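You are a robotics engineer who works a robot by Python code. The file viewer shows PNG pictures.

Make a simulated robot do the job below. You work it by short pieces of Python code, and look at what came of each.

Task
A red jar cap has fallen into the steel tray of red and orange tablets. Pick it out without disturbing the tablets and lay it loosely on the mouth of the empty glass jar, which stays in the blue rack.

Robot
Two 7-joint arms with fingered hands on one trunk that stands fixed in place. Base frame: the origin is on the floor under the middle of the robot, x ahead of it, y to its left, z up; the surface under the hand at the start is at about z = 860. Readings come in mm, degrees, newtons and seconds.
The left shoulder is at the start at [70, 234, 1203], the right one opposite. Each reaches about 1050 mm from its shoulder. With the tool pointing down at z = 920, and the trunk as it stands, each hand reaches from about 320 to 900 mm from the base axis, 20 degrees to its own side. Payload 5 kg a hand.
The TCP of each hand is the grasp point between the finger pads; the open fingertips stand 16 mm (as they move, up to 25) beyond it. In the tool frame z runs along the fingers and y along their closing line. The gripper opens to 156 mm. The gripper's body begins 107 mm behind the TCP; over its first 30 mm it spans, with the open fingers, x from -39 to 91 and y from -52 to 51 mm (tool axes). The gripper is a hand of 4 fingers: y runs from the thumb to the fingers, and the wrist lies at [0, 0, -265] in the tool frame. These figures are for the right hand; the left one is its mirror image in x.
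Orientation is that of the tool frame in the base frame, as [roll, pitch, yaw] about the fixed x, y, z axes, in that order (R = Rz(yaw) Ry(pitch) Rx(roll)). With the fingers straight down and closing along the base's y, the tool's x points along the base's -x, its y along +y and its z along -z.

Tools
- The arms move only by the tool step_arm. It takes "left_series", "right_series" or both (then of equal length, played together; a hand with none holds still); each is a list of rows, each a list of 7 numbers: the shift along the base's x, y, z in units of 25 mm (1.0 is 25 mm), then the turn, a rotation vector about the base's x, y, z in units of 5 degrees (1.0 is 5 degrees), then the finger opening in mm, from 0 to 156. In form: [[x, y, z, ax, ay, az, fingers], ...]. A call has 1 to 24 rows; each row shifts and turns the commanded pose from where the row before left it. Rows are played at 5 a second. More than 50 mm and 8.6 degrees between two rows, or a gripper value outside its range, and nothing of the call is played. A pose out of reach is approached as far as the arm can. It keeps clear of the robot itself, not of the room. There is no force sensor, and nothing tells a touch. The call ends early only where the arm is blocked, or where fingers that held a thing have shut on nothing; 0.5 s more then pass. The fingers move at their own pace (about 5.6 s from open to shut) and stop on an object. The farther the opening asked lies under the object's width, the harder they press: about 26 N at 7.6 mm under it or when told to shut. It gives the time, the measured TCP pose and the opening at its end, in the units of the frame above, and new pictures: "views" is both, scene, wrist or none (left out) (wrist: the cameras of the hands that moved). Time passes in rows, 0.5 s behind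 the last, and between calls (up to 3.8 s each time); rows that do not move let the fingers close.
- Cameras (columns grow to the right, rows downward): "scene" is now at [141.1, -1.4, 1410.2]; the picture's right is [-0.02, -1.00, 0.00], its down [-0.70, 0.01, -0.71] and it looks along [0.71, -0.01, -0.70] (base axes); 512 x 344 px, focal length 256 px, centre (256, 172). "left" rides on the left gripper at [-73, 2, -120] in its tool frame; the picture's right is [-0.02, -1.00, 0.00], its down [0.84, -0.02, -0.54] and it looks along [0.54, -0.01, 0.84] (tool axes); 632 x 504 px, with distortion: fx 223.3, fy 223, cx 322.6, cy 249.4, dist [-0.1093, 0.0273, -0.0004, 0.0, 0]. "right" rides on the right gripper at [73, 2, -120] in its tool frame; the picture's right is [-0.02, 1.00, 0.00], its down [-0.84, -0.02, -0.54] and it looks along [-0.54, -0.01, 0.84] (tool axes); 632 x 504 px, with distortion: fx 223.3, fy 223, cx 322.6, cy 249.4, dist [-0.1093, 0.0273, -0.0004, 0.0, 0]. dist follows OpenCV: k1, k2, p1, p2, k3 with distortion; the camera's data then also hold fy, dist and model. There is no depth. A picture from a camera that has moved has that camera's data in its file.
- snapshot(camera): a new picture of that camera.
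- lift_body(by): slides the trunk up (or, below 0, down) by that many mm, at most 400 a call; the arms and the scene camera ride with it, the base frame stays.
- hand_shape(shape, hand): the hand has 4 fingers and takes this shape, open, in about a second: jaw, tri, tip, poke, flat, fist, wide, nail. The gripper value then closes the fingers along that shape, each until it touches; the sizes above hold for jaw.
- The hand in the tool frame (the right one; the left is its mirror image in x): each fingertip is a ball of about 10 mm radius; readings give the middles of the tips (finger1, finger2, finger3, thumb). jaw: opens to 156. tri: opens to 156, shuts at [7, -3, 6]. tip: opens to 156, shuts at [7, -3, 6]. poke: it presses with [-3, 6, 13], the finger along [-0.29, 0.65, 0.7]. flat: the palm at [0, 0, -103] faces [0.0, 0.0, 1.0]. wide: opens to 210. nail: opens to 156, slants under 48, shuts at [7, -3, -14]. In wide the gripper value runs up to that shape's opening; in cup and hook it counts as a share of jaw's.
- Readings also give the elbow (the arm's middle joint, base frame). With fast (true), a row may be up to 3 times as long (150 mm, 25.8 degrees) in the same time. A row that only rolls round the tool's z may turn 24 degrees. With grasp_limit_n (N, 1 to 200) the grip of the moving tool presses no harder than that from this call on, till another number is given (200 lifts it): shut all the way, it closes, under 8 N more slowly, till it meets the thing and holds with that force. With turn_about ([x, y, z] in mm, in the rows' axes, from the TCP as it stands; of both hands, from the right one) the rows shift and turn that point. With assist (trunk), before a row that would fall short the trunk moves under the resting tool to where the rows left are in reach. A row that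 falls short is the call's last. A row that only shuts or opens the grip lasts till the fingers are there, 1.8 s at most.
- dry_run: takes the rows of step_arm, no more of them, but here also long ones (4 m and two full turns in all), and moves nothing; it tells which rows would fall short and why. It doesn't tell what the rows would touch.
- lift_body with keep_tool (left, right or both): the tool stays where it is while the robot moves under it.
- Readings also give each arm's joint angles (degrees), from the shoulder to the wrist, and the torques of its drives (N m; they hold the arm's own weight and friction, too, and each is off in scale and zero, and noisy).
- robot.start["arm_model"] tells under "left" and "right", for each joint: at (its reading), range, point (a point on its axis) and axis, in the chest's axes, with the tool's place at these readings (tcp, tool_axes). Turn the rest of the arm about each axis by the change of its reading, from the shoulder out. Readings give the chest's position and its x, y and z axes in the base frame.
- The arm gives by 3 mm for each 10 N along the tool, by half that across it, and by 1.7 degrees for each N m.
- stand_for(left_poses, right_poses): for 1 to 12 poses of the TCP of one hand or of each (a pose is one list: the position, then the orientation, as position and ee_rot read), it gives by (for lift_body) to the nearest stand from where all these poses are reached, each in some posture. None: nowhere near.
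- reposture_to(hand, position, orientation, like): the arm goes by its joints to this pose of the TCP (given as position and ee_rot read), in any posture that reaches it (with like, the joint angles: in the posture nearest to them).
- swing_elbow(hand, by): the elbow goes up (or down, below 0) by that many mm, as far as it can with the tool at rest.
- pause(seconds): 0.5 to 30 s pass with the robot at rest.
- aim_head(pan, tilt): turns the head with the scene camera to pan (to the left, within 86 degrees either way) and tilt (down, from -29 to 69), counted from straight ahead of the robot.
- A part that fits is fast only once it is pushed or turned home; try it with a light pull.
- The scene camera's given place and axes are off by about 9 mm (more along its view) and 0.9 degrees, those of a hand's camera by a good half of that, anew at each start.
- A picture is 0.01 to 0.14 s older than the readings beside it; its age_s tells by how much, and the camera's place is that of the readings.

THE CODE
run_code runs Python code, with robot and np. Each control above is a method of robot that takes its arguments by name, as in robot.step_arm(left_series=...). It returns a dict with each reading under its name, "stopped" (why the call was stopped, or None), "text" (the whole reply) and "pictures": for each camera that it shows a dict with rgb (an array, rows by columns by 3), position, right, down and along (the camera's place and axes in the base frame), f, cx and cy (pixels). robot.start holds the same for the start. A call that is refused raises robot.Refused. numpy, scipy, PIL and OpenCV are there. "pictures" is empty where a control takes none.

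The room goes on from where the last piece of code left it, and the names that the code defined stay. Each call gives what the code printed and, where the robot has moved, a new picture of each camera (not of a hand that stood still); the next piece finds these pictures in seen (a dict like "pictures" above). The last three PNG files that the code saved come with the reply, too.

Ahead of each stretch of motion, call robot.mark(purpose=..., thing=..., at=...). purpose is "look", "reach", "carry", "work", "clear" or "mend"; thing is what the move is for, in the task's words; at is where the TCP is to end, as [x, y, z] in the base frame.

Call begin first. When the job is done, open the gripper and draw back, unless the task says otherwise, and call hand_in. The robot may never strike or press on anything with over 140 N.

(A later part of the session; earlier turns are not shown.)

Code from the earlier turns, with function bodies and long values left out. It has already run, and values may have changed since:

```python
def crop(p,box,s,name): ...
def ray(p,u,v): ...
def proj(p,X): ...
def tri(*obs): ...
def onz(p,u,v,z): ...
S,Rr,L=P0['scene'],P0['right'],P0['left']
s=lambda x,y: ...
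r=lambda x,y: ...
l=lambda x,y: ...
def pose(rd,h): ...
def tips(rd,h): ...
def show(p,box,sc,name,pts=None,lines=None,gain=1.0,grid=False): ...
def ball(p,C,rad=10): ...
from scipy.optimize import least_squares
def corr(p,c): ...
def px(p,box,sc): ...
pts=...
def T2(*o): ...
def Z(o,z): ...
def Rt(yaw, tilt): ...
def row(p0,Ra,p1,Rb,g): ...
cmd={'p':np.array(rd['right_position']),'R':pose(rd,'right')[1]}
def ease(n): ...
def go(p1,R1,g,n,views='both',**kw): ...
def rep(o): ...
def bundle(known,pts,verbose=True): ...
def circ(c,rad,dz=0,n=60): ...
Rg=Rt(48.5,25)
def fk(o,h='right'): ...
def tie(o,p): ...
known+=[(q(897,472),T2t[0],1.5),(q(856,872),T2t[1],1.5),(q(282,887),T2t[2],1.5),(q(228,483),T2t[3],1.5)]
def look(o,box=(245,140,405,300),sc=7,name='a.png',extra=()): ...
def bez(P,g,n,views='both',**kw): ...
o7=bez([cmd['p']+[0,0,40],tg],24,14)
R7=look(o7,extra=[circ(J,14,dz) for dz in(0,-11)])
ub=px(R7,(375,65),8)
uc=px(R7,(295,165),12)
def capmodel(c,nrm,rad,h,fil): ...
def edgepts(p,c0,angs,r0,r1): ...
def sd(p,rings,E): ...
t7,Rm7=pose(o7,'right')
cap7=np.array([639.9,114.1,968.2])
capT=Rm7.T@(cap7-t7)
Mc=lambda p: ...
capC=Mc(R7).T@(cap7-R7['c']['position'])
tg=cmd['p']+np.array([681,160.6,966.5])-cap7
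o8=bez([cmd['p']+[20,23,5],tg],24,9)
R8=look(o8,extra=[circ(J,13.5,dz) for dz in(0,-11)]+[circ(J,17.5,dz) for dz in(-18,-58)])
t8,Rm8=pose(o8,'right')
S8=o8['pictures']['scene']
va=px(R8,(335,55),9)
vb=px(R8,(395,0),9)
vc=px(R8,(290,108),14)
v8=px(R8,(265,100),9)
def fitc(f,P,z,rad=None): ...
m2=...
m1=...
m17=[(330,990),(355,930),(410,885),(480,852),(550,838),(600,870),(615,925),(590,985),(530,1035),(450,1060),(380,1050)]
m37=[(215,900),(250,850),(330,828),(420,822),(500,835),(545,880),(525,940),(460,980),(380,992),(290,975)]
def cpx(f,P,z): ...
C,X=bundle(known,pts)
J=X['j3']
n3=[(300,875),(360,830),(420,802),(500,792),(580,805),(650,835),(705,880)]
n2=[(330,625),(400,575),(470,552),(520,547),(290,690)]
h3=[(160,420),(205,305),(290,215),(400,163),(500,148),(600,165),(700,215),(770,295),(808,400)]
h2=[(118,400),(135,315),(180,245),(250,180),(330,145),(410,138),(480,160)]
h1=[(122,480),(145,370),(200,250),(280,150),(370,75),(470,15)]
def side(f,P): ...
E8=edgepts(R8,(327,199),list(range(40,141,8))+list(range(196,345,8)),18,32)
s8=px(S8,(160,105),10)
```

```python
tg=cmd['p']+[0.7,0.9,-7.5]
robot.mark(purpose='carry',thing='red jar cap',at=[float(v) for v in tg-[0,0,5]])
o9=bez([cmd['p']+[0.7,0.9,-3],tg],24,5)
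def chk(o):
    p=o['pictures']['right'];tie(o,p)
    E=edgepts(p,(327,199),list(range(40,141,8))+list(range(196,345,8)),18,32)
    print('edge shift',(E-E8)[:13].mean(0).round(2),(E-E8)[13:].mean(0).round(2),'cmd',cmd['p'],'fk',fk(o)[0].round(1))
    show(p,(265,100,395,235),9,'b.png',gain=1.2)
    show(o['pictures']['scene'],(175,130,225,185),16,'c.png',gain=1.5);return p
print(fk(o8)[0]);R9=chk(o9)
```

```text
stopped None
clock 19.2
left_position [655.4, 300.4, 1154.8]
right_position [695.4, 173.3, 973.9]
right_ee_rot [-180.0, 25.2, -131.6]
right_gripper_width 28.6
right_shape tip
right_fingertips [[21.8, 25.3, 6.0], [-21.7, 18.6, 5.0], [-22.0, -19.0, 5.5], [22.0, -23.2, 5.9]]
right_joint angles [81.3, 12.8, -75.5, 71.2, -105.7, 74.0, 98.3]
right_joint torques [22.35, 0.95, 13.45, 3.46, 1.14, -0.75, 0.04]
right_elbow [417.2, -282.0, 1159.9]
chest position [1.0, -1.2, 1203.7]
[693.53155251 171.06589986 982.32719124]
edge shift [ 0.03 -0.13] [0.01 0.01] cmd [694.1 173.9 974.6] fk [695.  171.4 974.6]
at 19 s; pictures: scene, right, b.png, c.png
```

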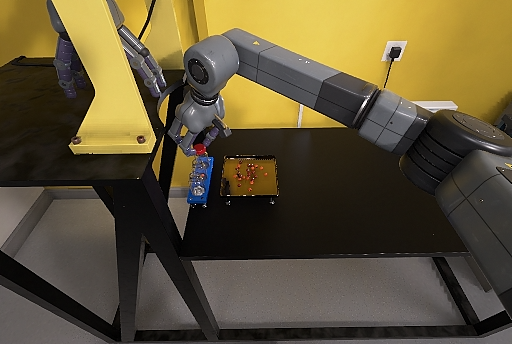

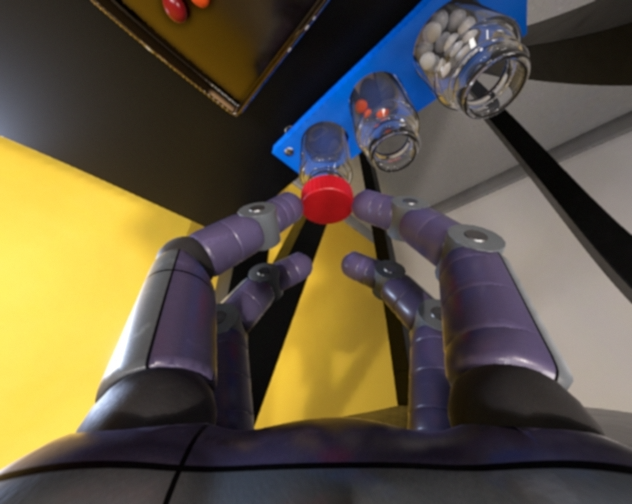

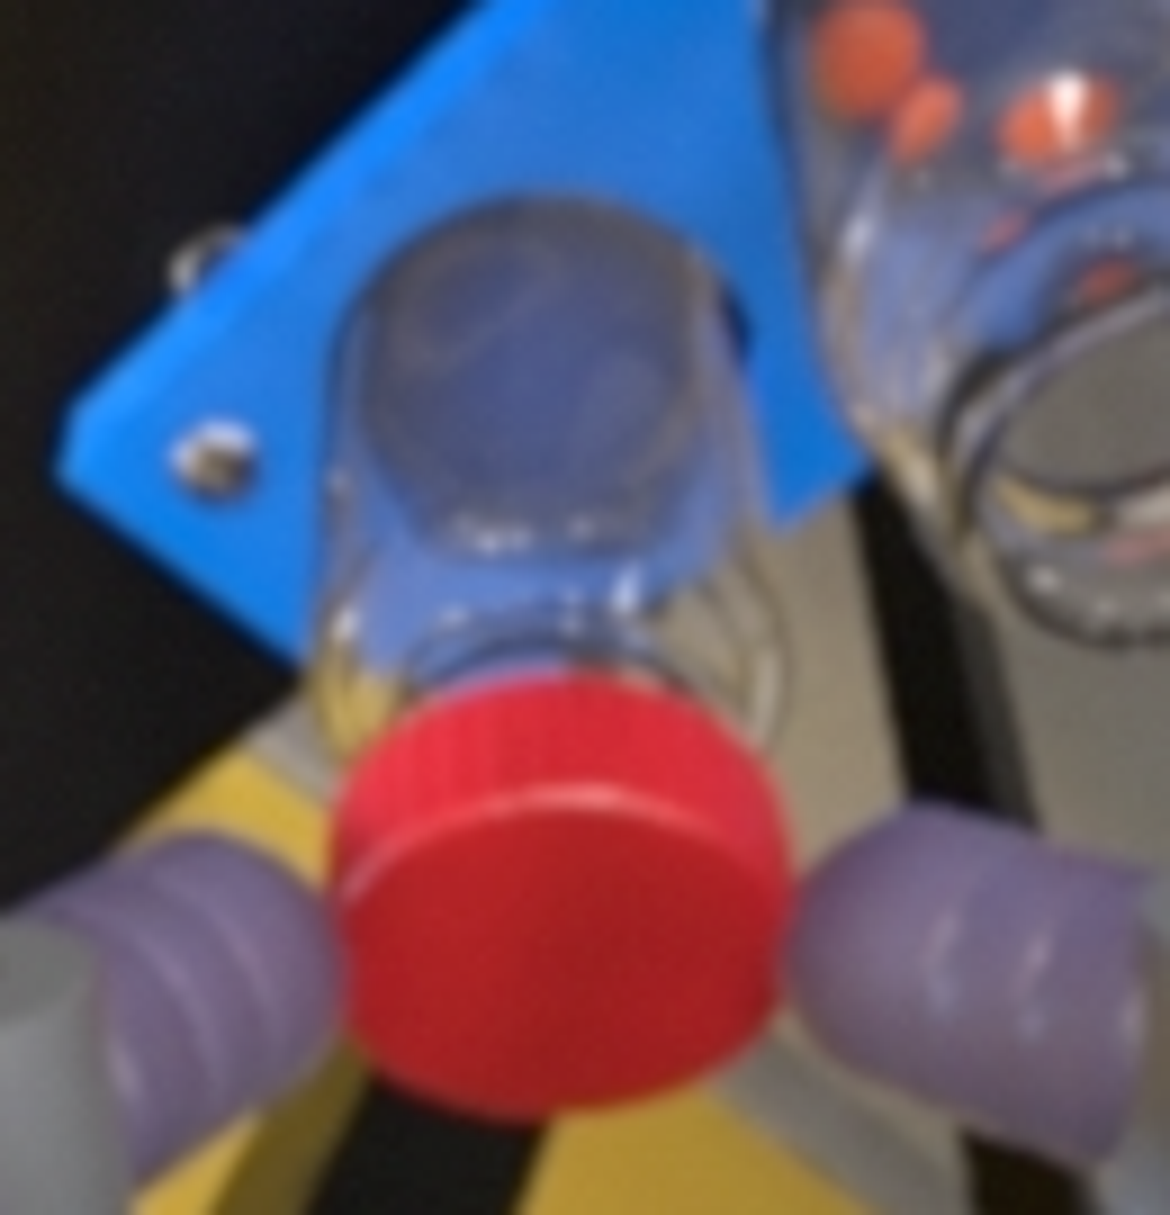

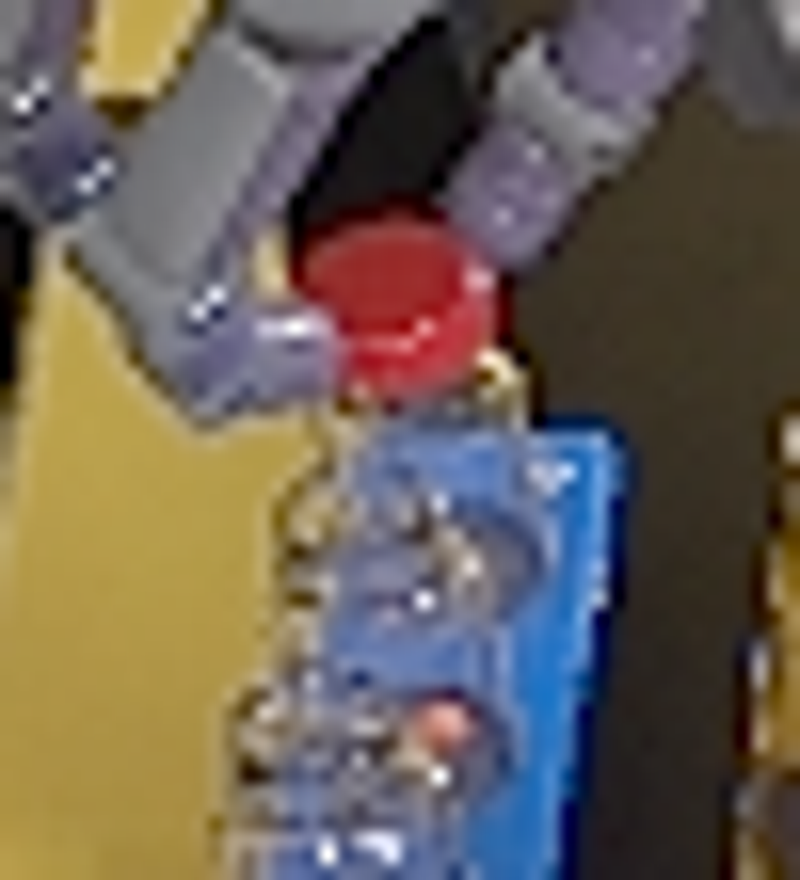

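```python
o10=go(cmd['p']+[0,0,-4],Rg,24,4);R10=chk(o10)
```

```text
stopped None
clock 20.5
left_position [655.0, 300.3, 1155.0]
right_position [693.0, 173.6, 972.9]
right_ee_rot [-179.9, 25.2, -131.6]
right_gripper_width 27.0
right_shape tip
right_fingertips [[21.8, 24.0, 4.6], [-22.2, 16.3, 4.2], [-21.9, -16.0, 3.9], [22.0, -23.2, 5.9]]
right_joint angles [81.2, 12.8, -75.6, 71.2, -105.8, 73.8, 98.3]
right_joint torques [20.71, 0.13, 11.75, 3.04, 0.99, -0.64, -0.07]
right_elbow [415.7, -279.3, 1153.6]
chest position [0.6, -1.3, 1203.7]
edge shift [-0.12  1.37] [-0.31  0.97] cmd [694.1 173.9 970.6] fk [694.9 171.5 973.1]
at 20 s; pictures: scene, b.png, c.png
```

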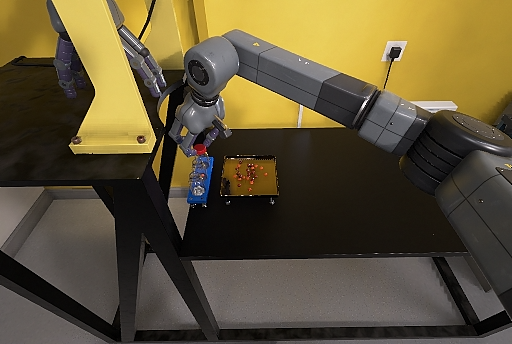

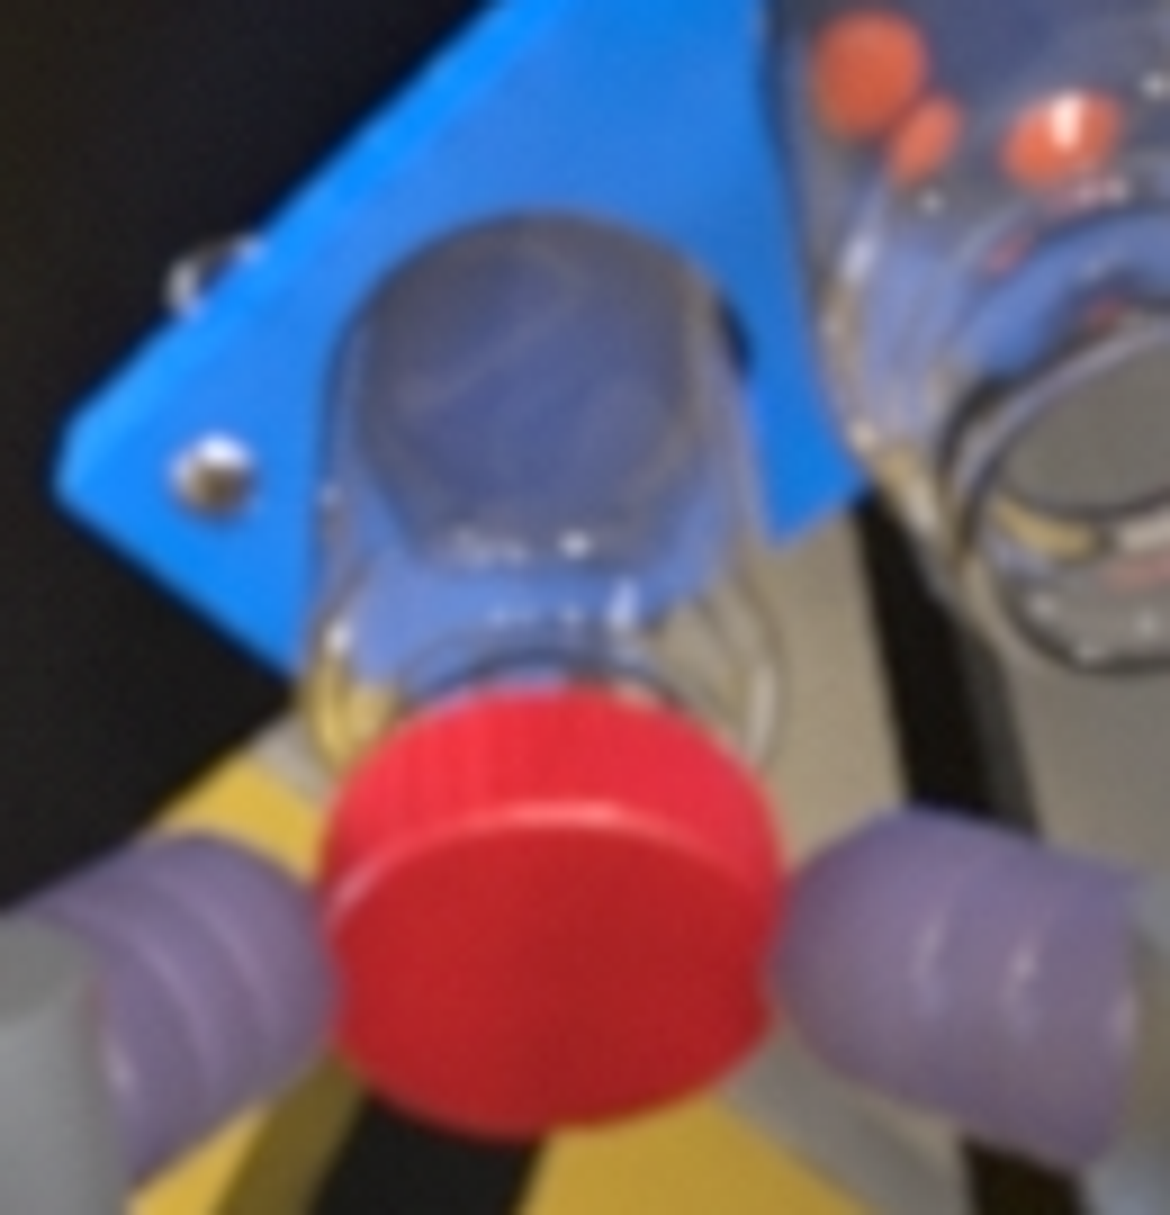

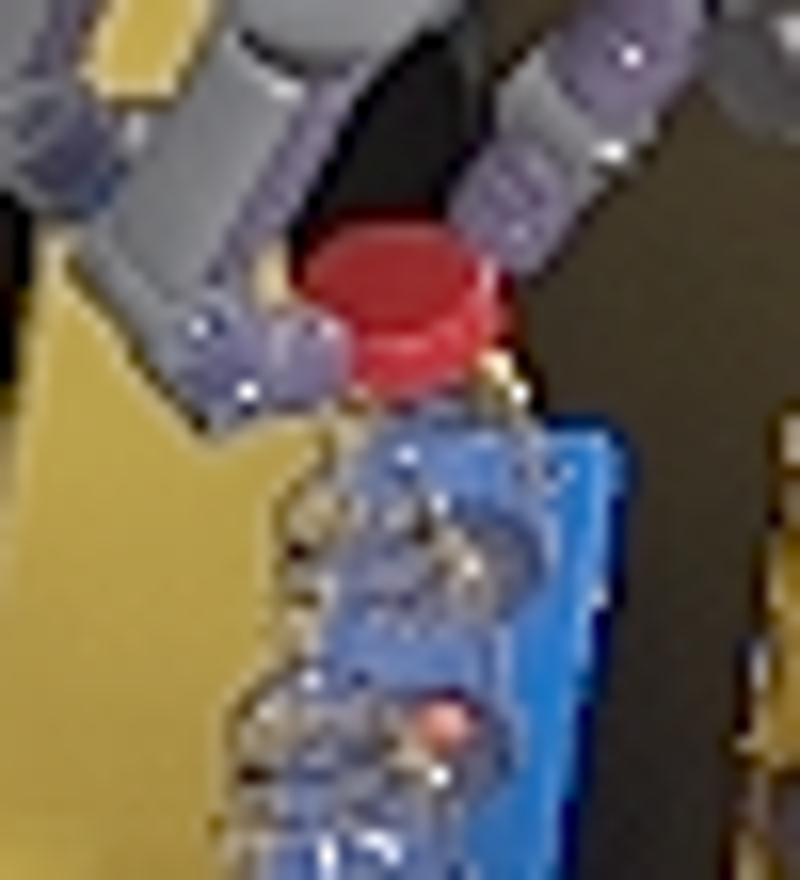

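```python
w=px(R10,(265,100),9)
E=edgepts(R10,(326,200),list(range(40,141,8))+list(range(196,345,8)),18,32)
cam=R10['c']['position']
def pol(c): d=np.array(c[:2])-cam[:2];return round(float(np.degrees(np.arctan2(d[1],d[0]))),2),round(float(np.hypot(*d)),1)
for rad in(16.2,16.4):
    so=least_squares(lambda x:sd(R10,capmodel(x[:3],np.array([0,0,1.]),rad,x[3],1),E),np.r_[682,161,958,10]);print(rad,so.x.round(2),pol(so.x),np.std(so.fun))
for P in([(300,700),(310,600),(320,480)],[(790,700),(770,545),(752,420)]):
    print([round(float(np.degrees(np.arctan2(*ray(R10['c'],*w(*p_)[1:])[1][[1,0]]))),2) for p_ in P])
h=fitc(w,[(325,380),(350,305),(410,250),(480,217),(550,208),(630,222),(700,262),(750,340)],889.5);print(h,pol(h[0]))
h=fitc(w,[(405,715),(450,680),(500,660),(555,655),(610,662),(670,690)],938.5,13);print(h,pol(h[0]))
show(R10,(290,150,365,230),14,'a.png',gain=1.1)
```

```text
16.2 [681.95 162.3  959.26  11.68] (48.63, 102.5) 0.3910604975166384
16.4 [682.79 163.25 958.1   11.82] (48.63, 103.7) 0.3909911205689852
[38.29, 38.38, 38.39]
[59.05, 59.1, 59.07]
(array([682.52, 163.91,  19.55]), 0.14) (48.99, 104.0)
(array([682.67, 163.48,  13.  ]), 0.04) (48.77, 103.8)
at 20 s; pictures: a.png
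```

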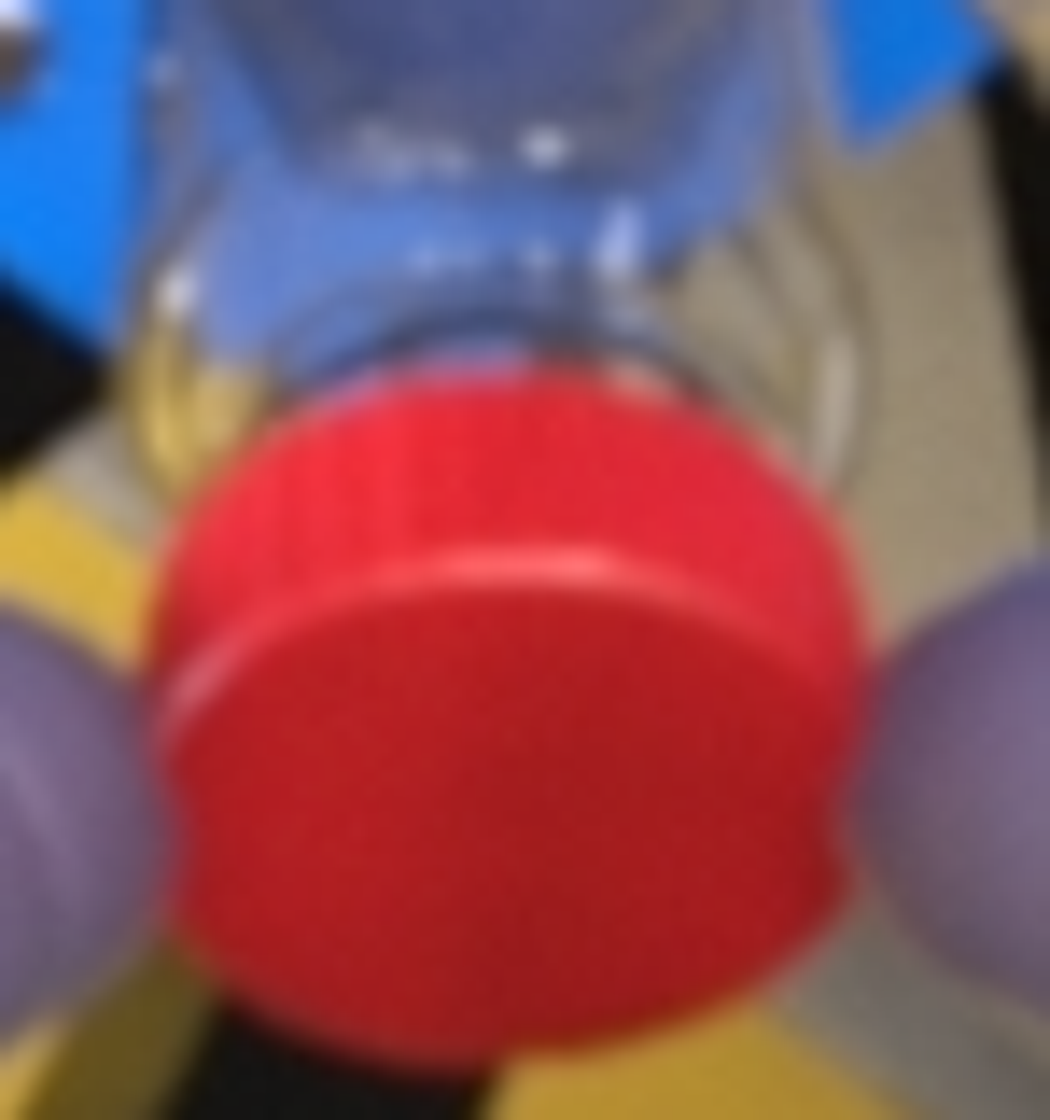

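```python
robot.mark(purpose='clear',thing='red jar cap',at=[float(v) for v in cmd['p']+[0,0,2]])
o11=robot.step_arm(right_series=[[0,0,.06,0,0,0,48],[0,0,.02,0,0,0,48],[0,0,0,0,0,0,48],[0,0,0,0,0,0,48]],views='both');cmd['p']=cmd['p']+[0,0,2];rep(o11);R11=chk(o11)
```

```text
stopped None
clock 21.8
left_position [655.4, 300.5, 1154.8]
right_position [693.3, 173.8, 972.5]
right_ee_rot [-180.0, 25.2, -131.6]
right_gripper_width 47.3
right_shape tip
right_fingertips [[21.8, 34.1, 6.6], [-21.5, 33.1, 6.2], [-21.7, -33.2, 6.3], [21.8, -32.6, 6.8]]
right_joint angles [81.2, 12.8, -75.6, 71.3, -105.8, 73.8, 98.3]
right_joint torques [22.47, 1.58, 12.97, 3.33, 0.99, -0.63, -0.16]
right_elbow [415.7, -279.3, 1153.6]
chest position [1.0, -1.1, 1203.7]
edge shift [-0.1   1.64] [-0.31  0.95] cmd [694.1 173.9 972.6] fk [694.5 172.2 973. ]
at 22 s; pictures: scene, right, b.png, c.png
```

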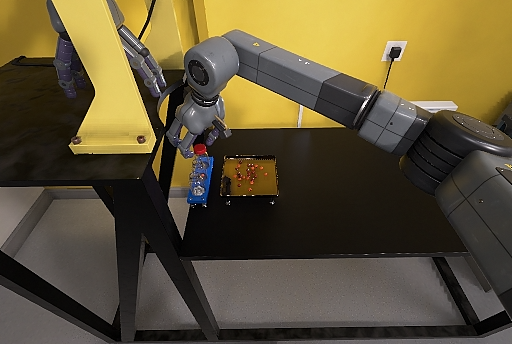

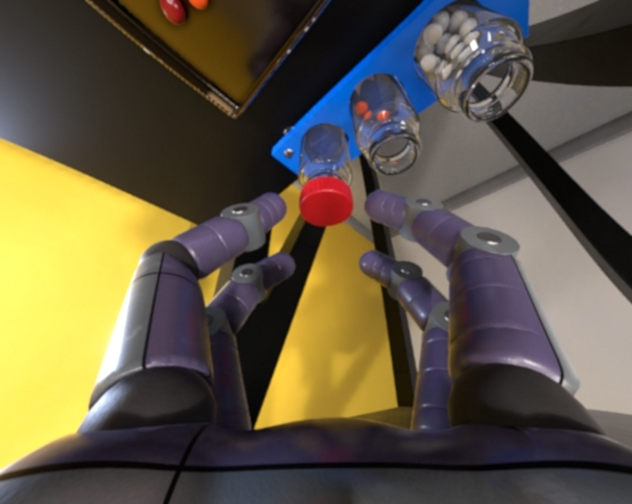

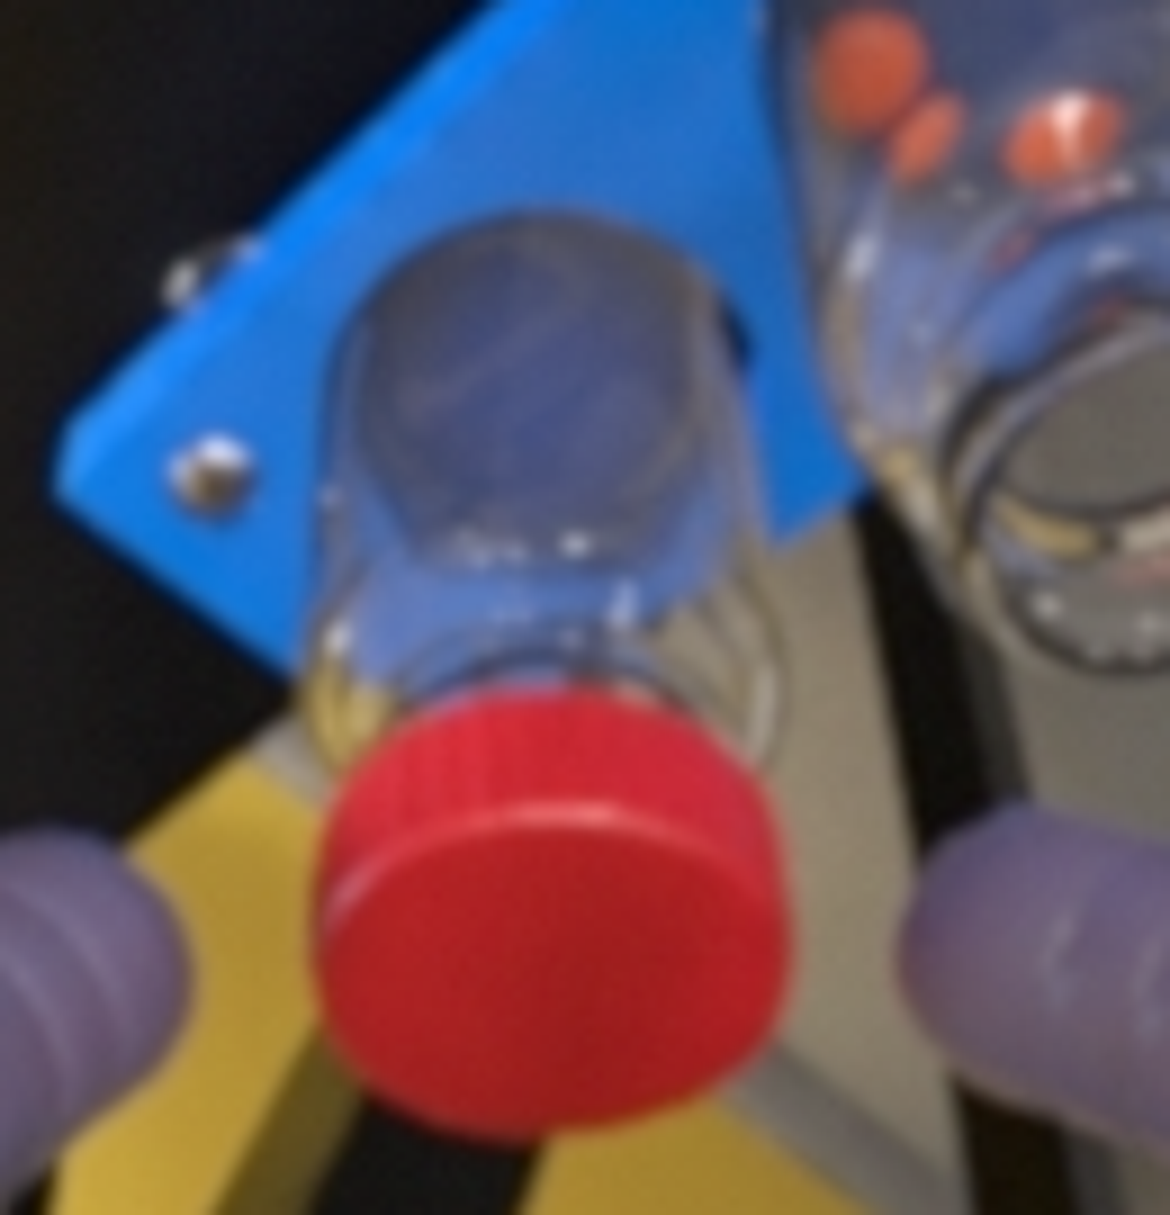

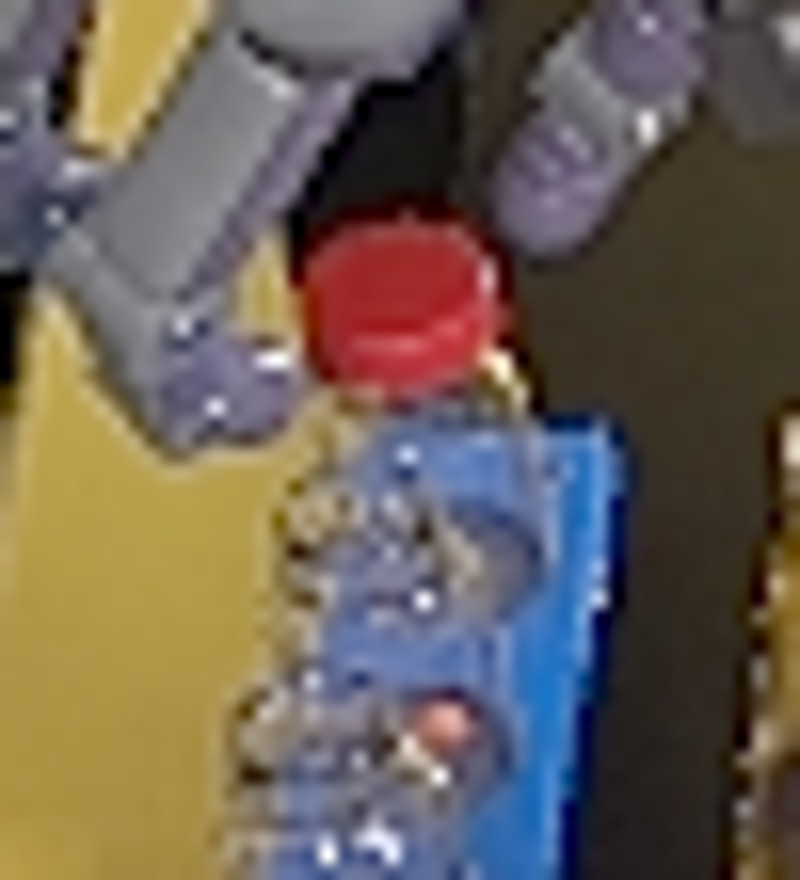

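```python
P=[cmd['p'],cmd['p']+[-22,-28,35],cmd['p']+[-90,-230,85]]
W=np.array([(1-t)**2*P[0]+2*t*(1-t)*P[1]+t*t*P[2] for t in ease(18)])
rows=[[float(x) for x in d/25]+[0,0,0,48 if i<7 else 110] for i,d in enumerate(np.diff(W,axis=0))]
robot.mark(purpose='clear',thing='red jar cap',at=[float(v) for v in P[2]])
o12=robot.step_arm(right_series=rows,views='both');cmd['p']=P[2];rep(o12)
R12=o12['pictures']['right'];tie(o12,R12)
T={k:v for k,v in X.items() if k[0]=='t' and k[1].isdigit()}
show(R12,(220,60,440,280),5,'a.png',gain=1.2,pts=proj(R12['c'],np.array(list(T.values()))))
show(o12['pictures']['scene'],(170,130,300,220),8,'b.png')
show(S,(170,130,300,220),8,'c.png')
```

```text
stopped None
clock 25.7
left_position [655.4, 300.3, 1154.8]
right_position [603.6, -57.3, 1057.2]
right_ee_rot [180.0, 25.3, -131.7]
right_gripper_width 106.2
right_shape tip
right_fingertips [[22.1, 63.7, 6.4], [-22.3, 64.3, 5.4], [-21.7, -63.3, 5.6], [21.7, -64.5, 6.5]]
right_joint angles [79.9, 50.6, -65.7, 105.4, -94.0, 82.2, 94.6]
right_joint torques [18.59, 0.55, 12.77, 1.3, 1.19, -0.49, -0.02]
right_elbow [318.4, -487.5, 1174.7]
chest position [1.0, -1.3, 1203.7]
at 26 s; pictures: scene, right, a.png, b.png, c.png
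```

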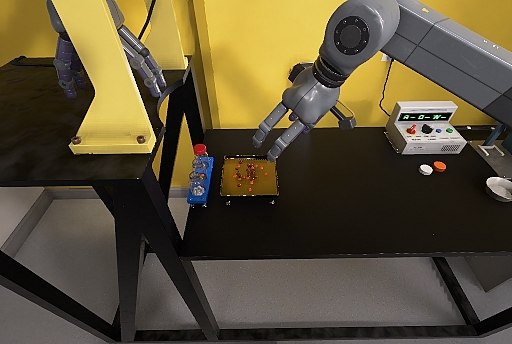

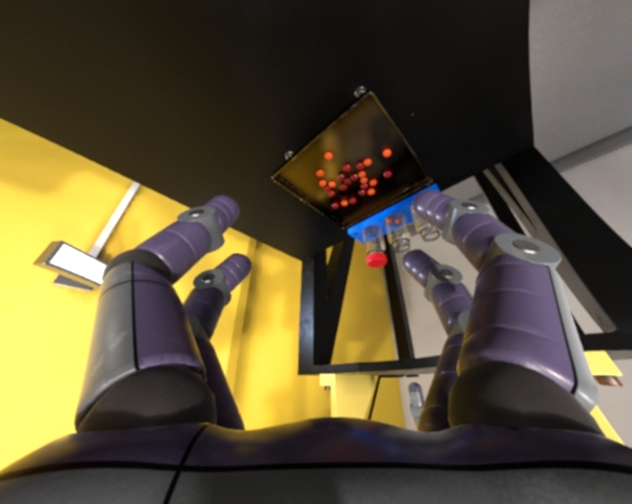

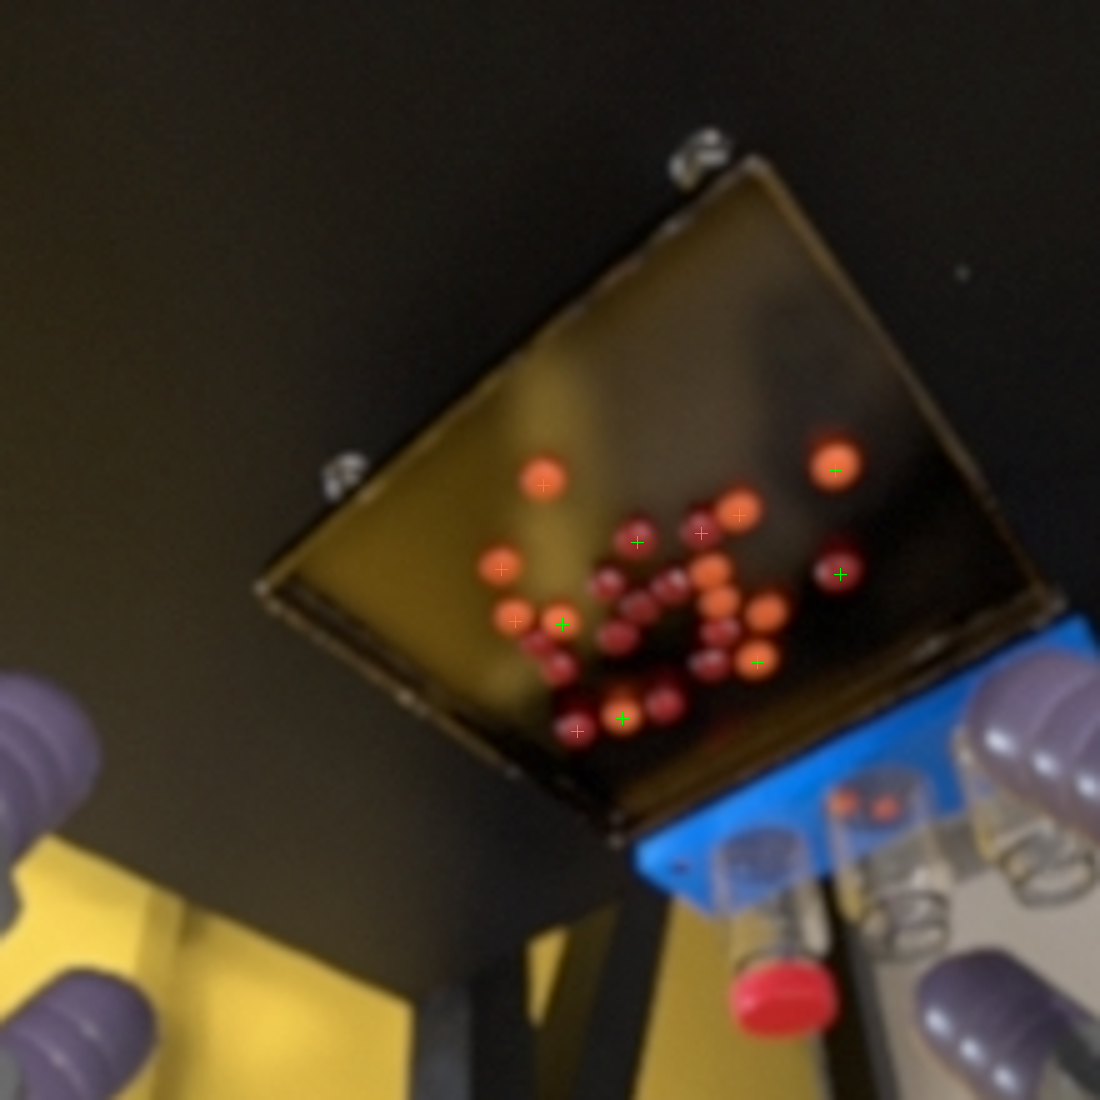

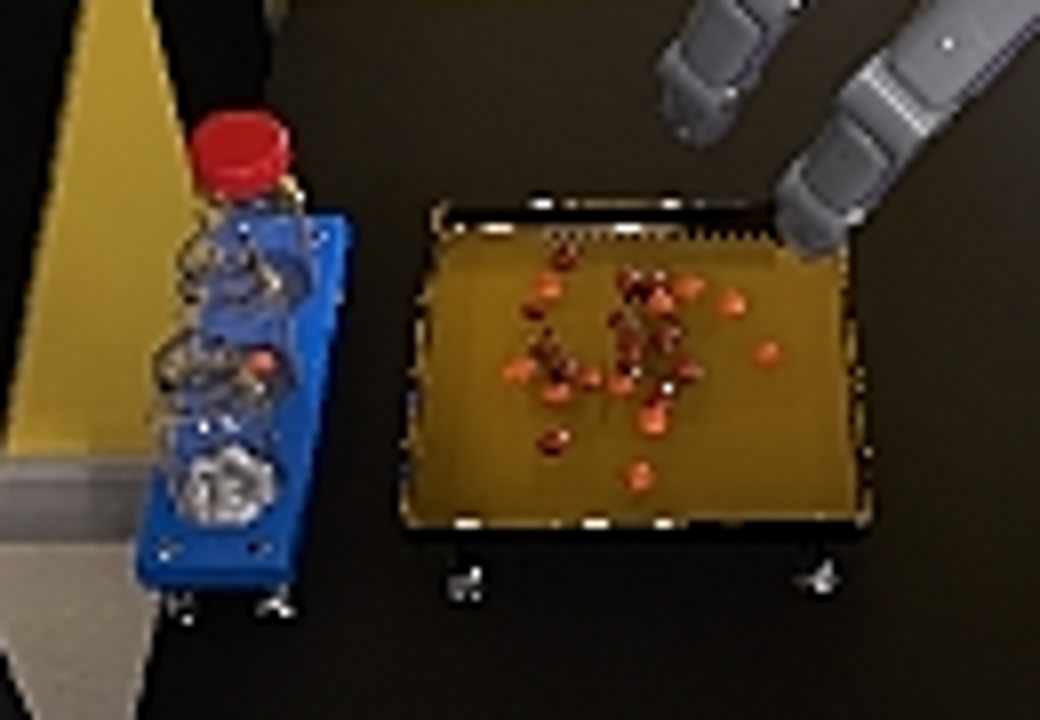

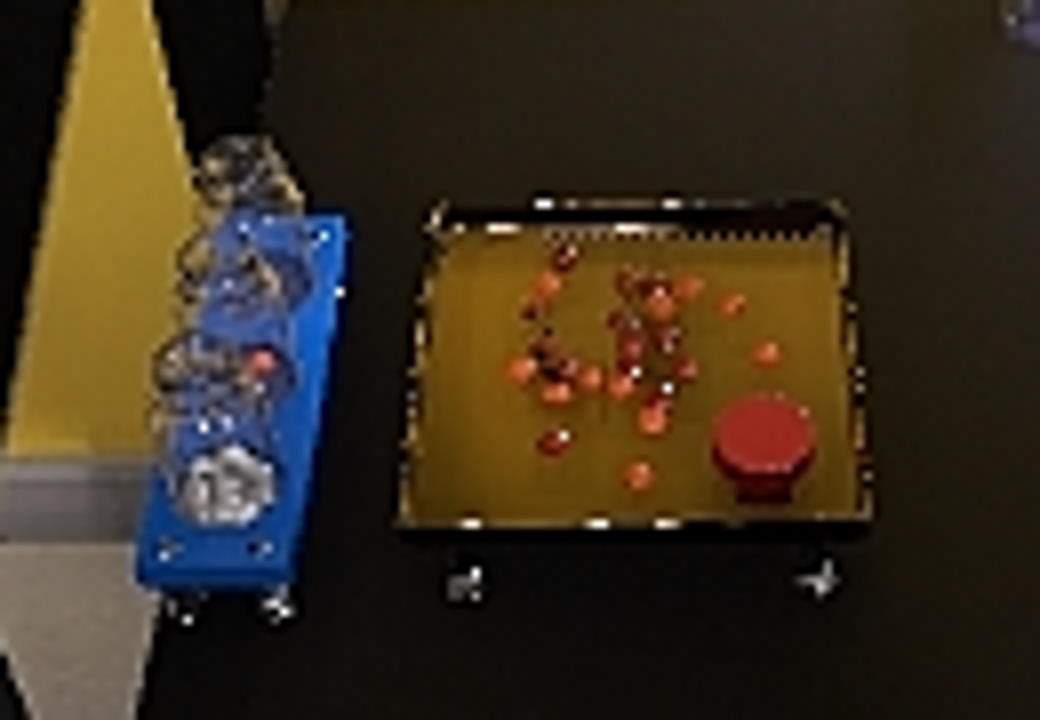

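Request:
hand_in()

```text
Handed in.
```

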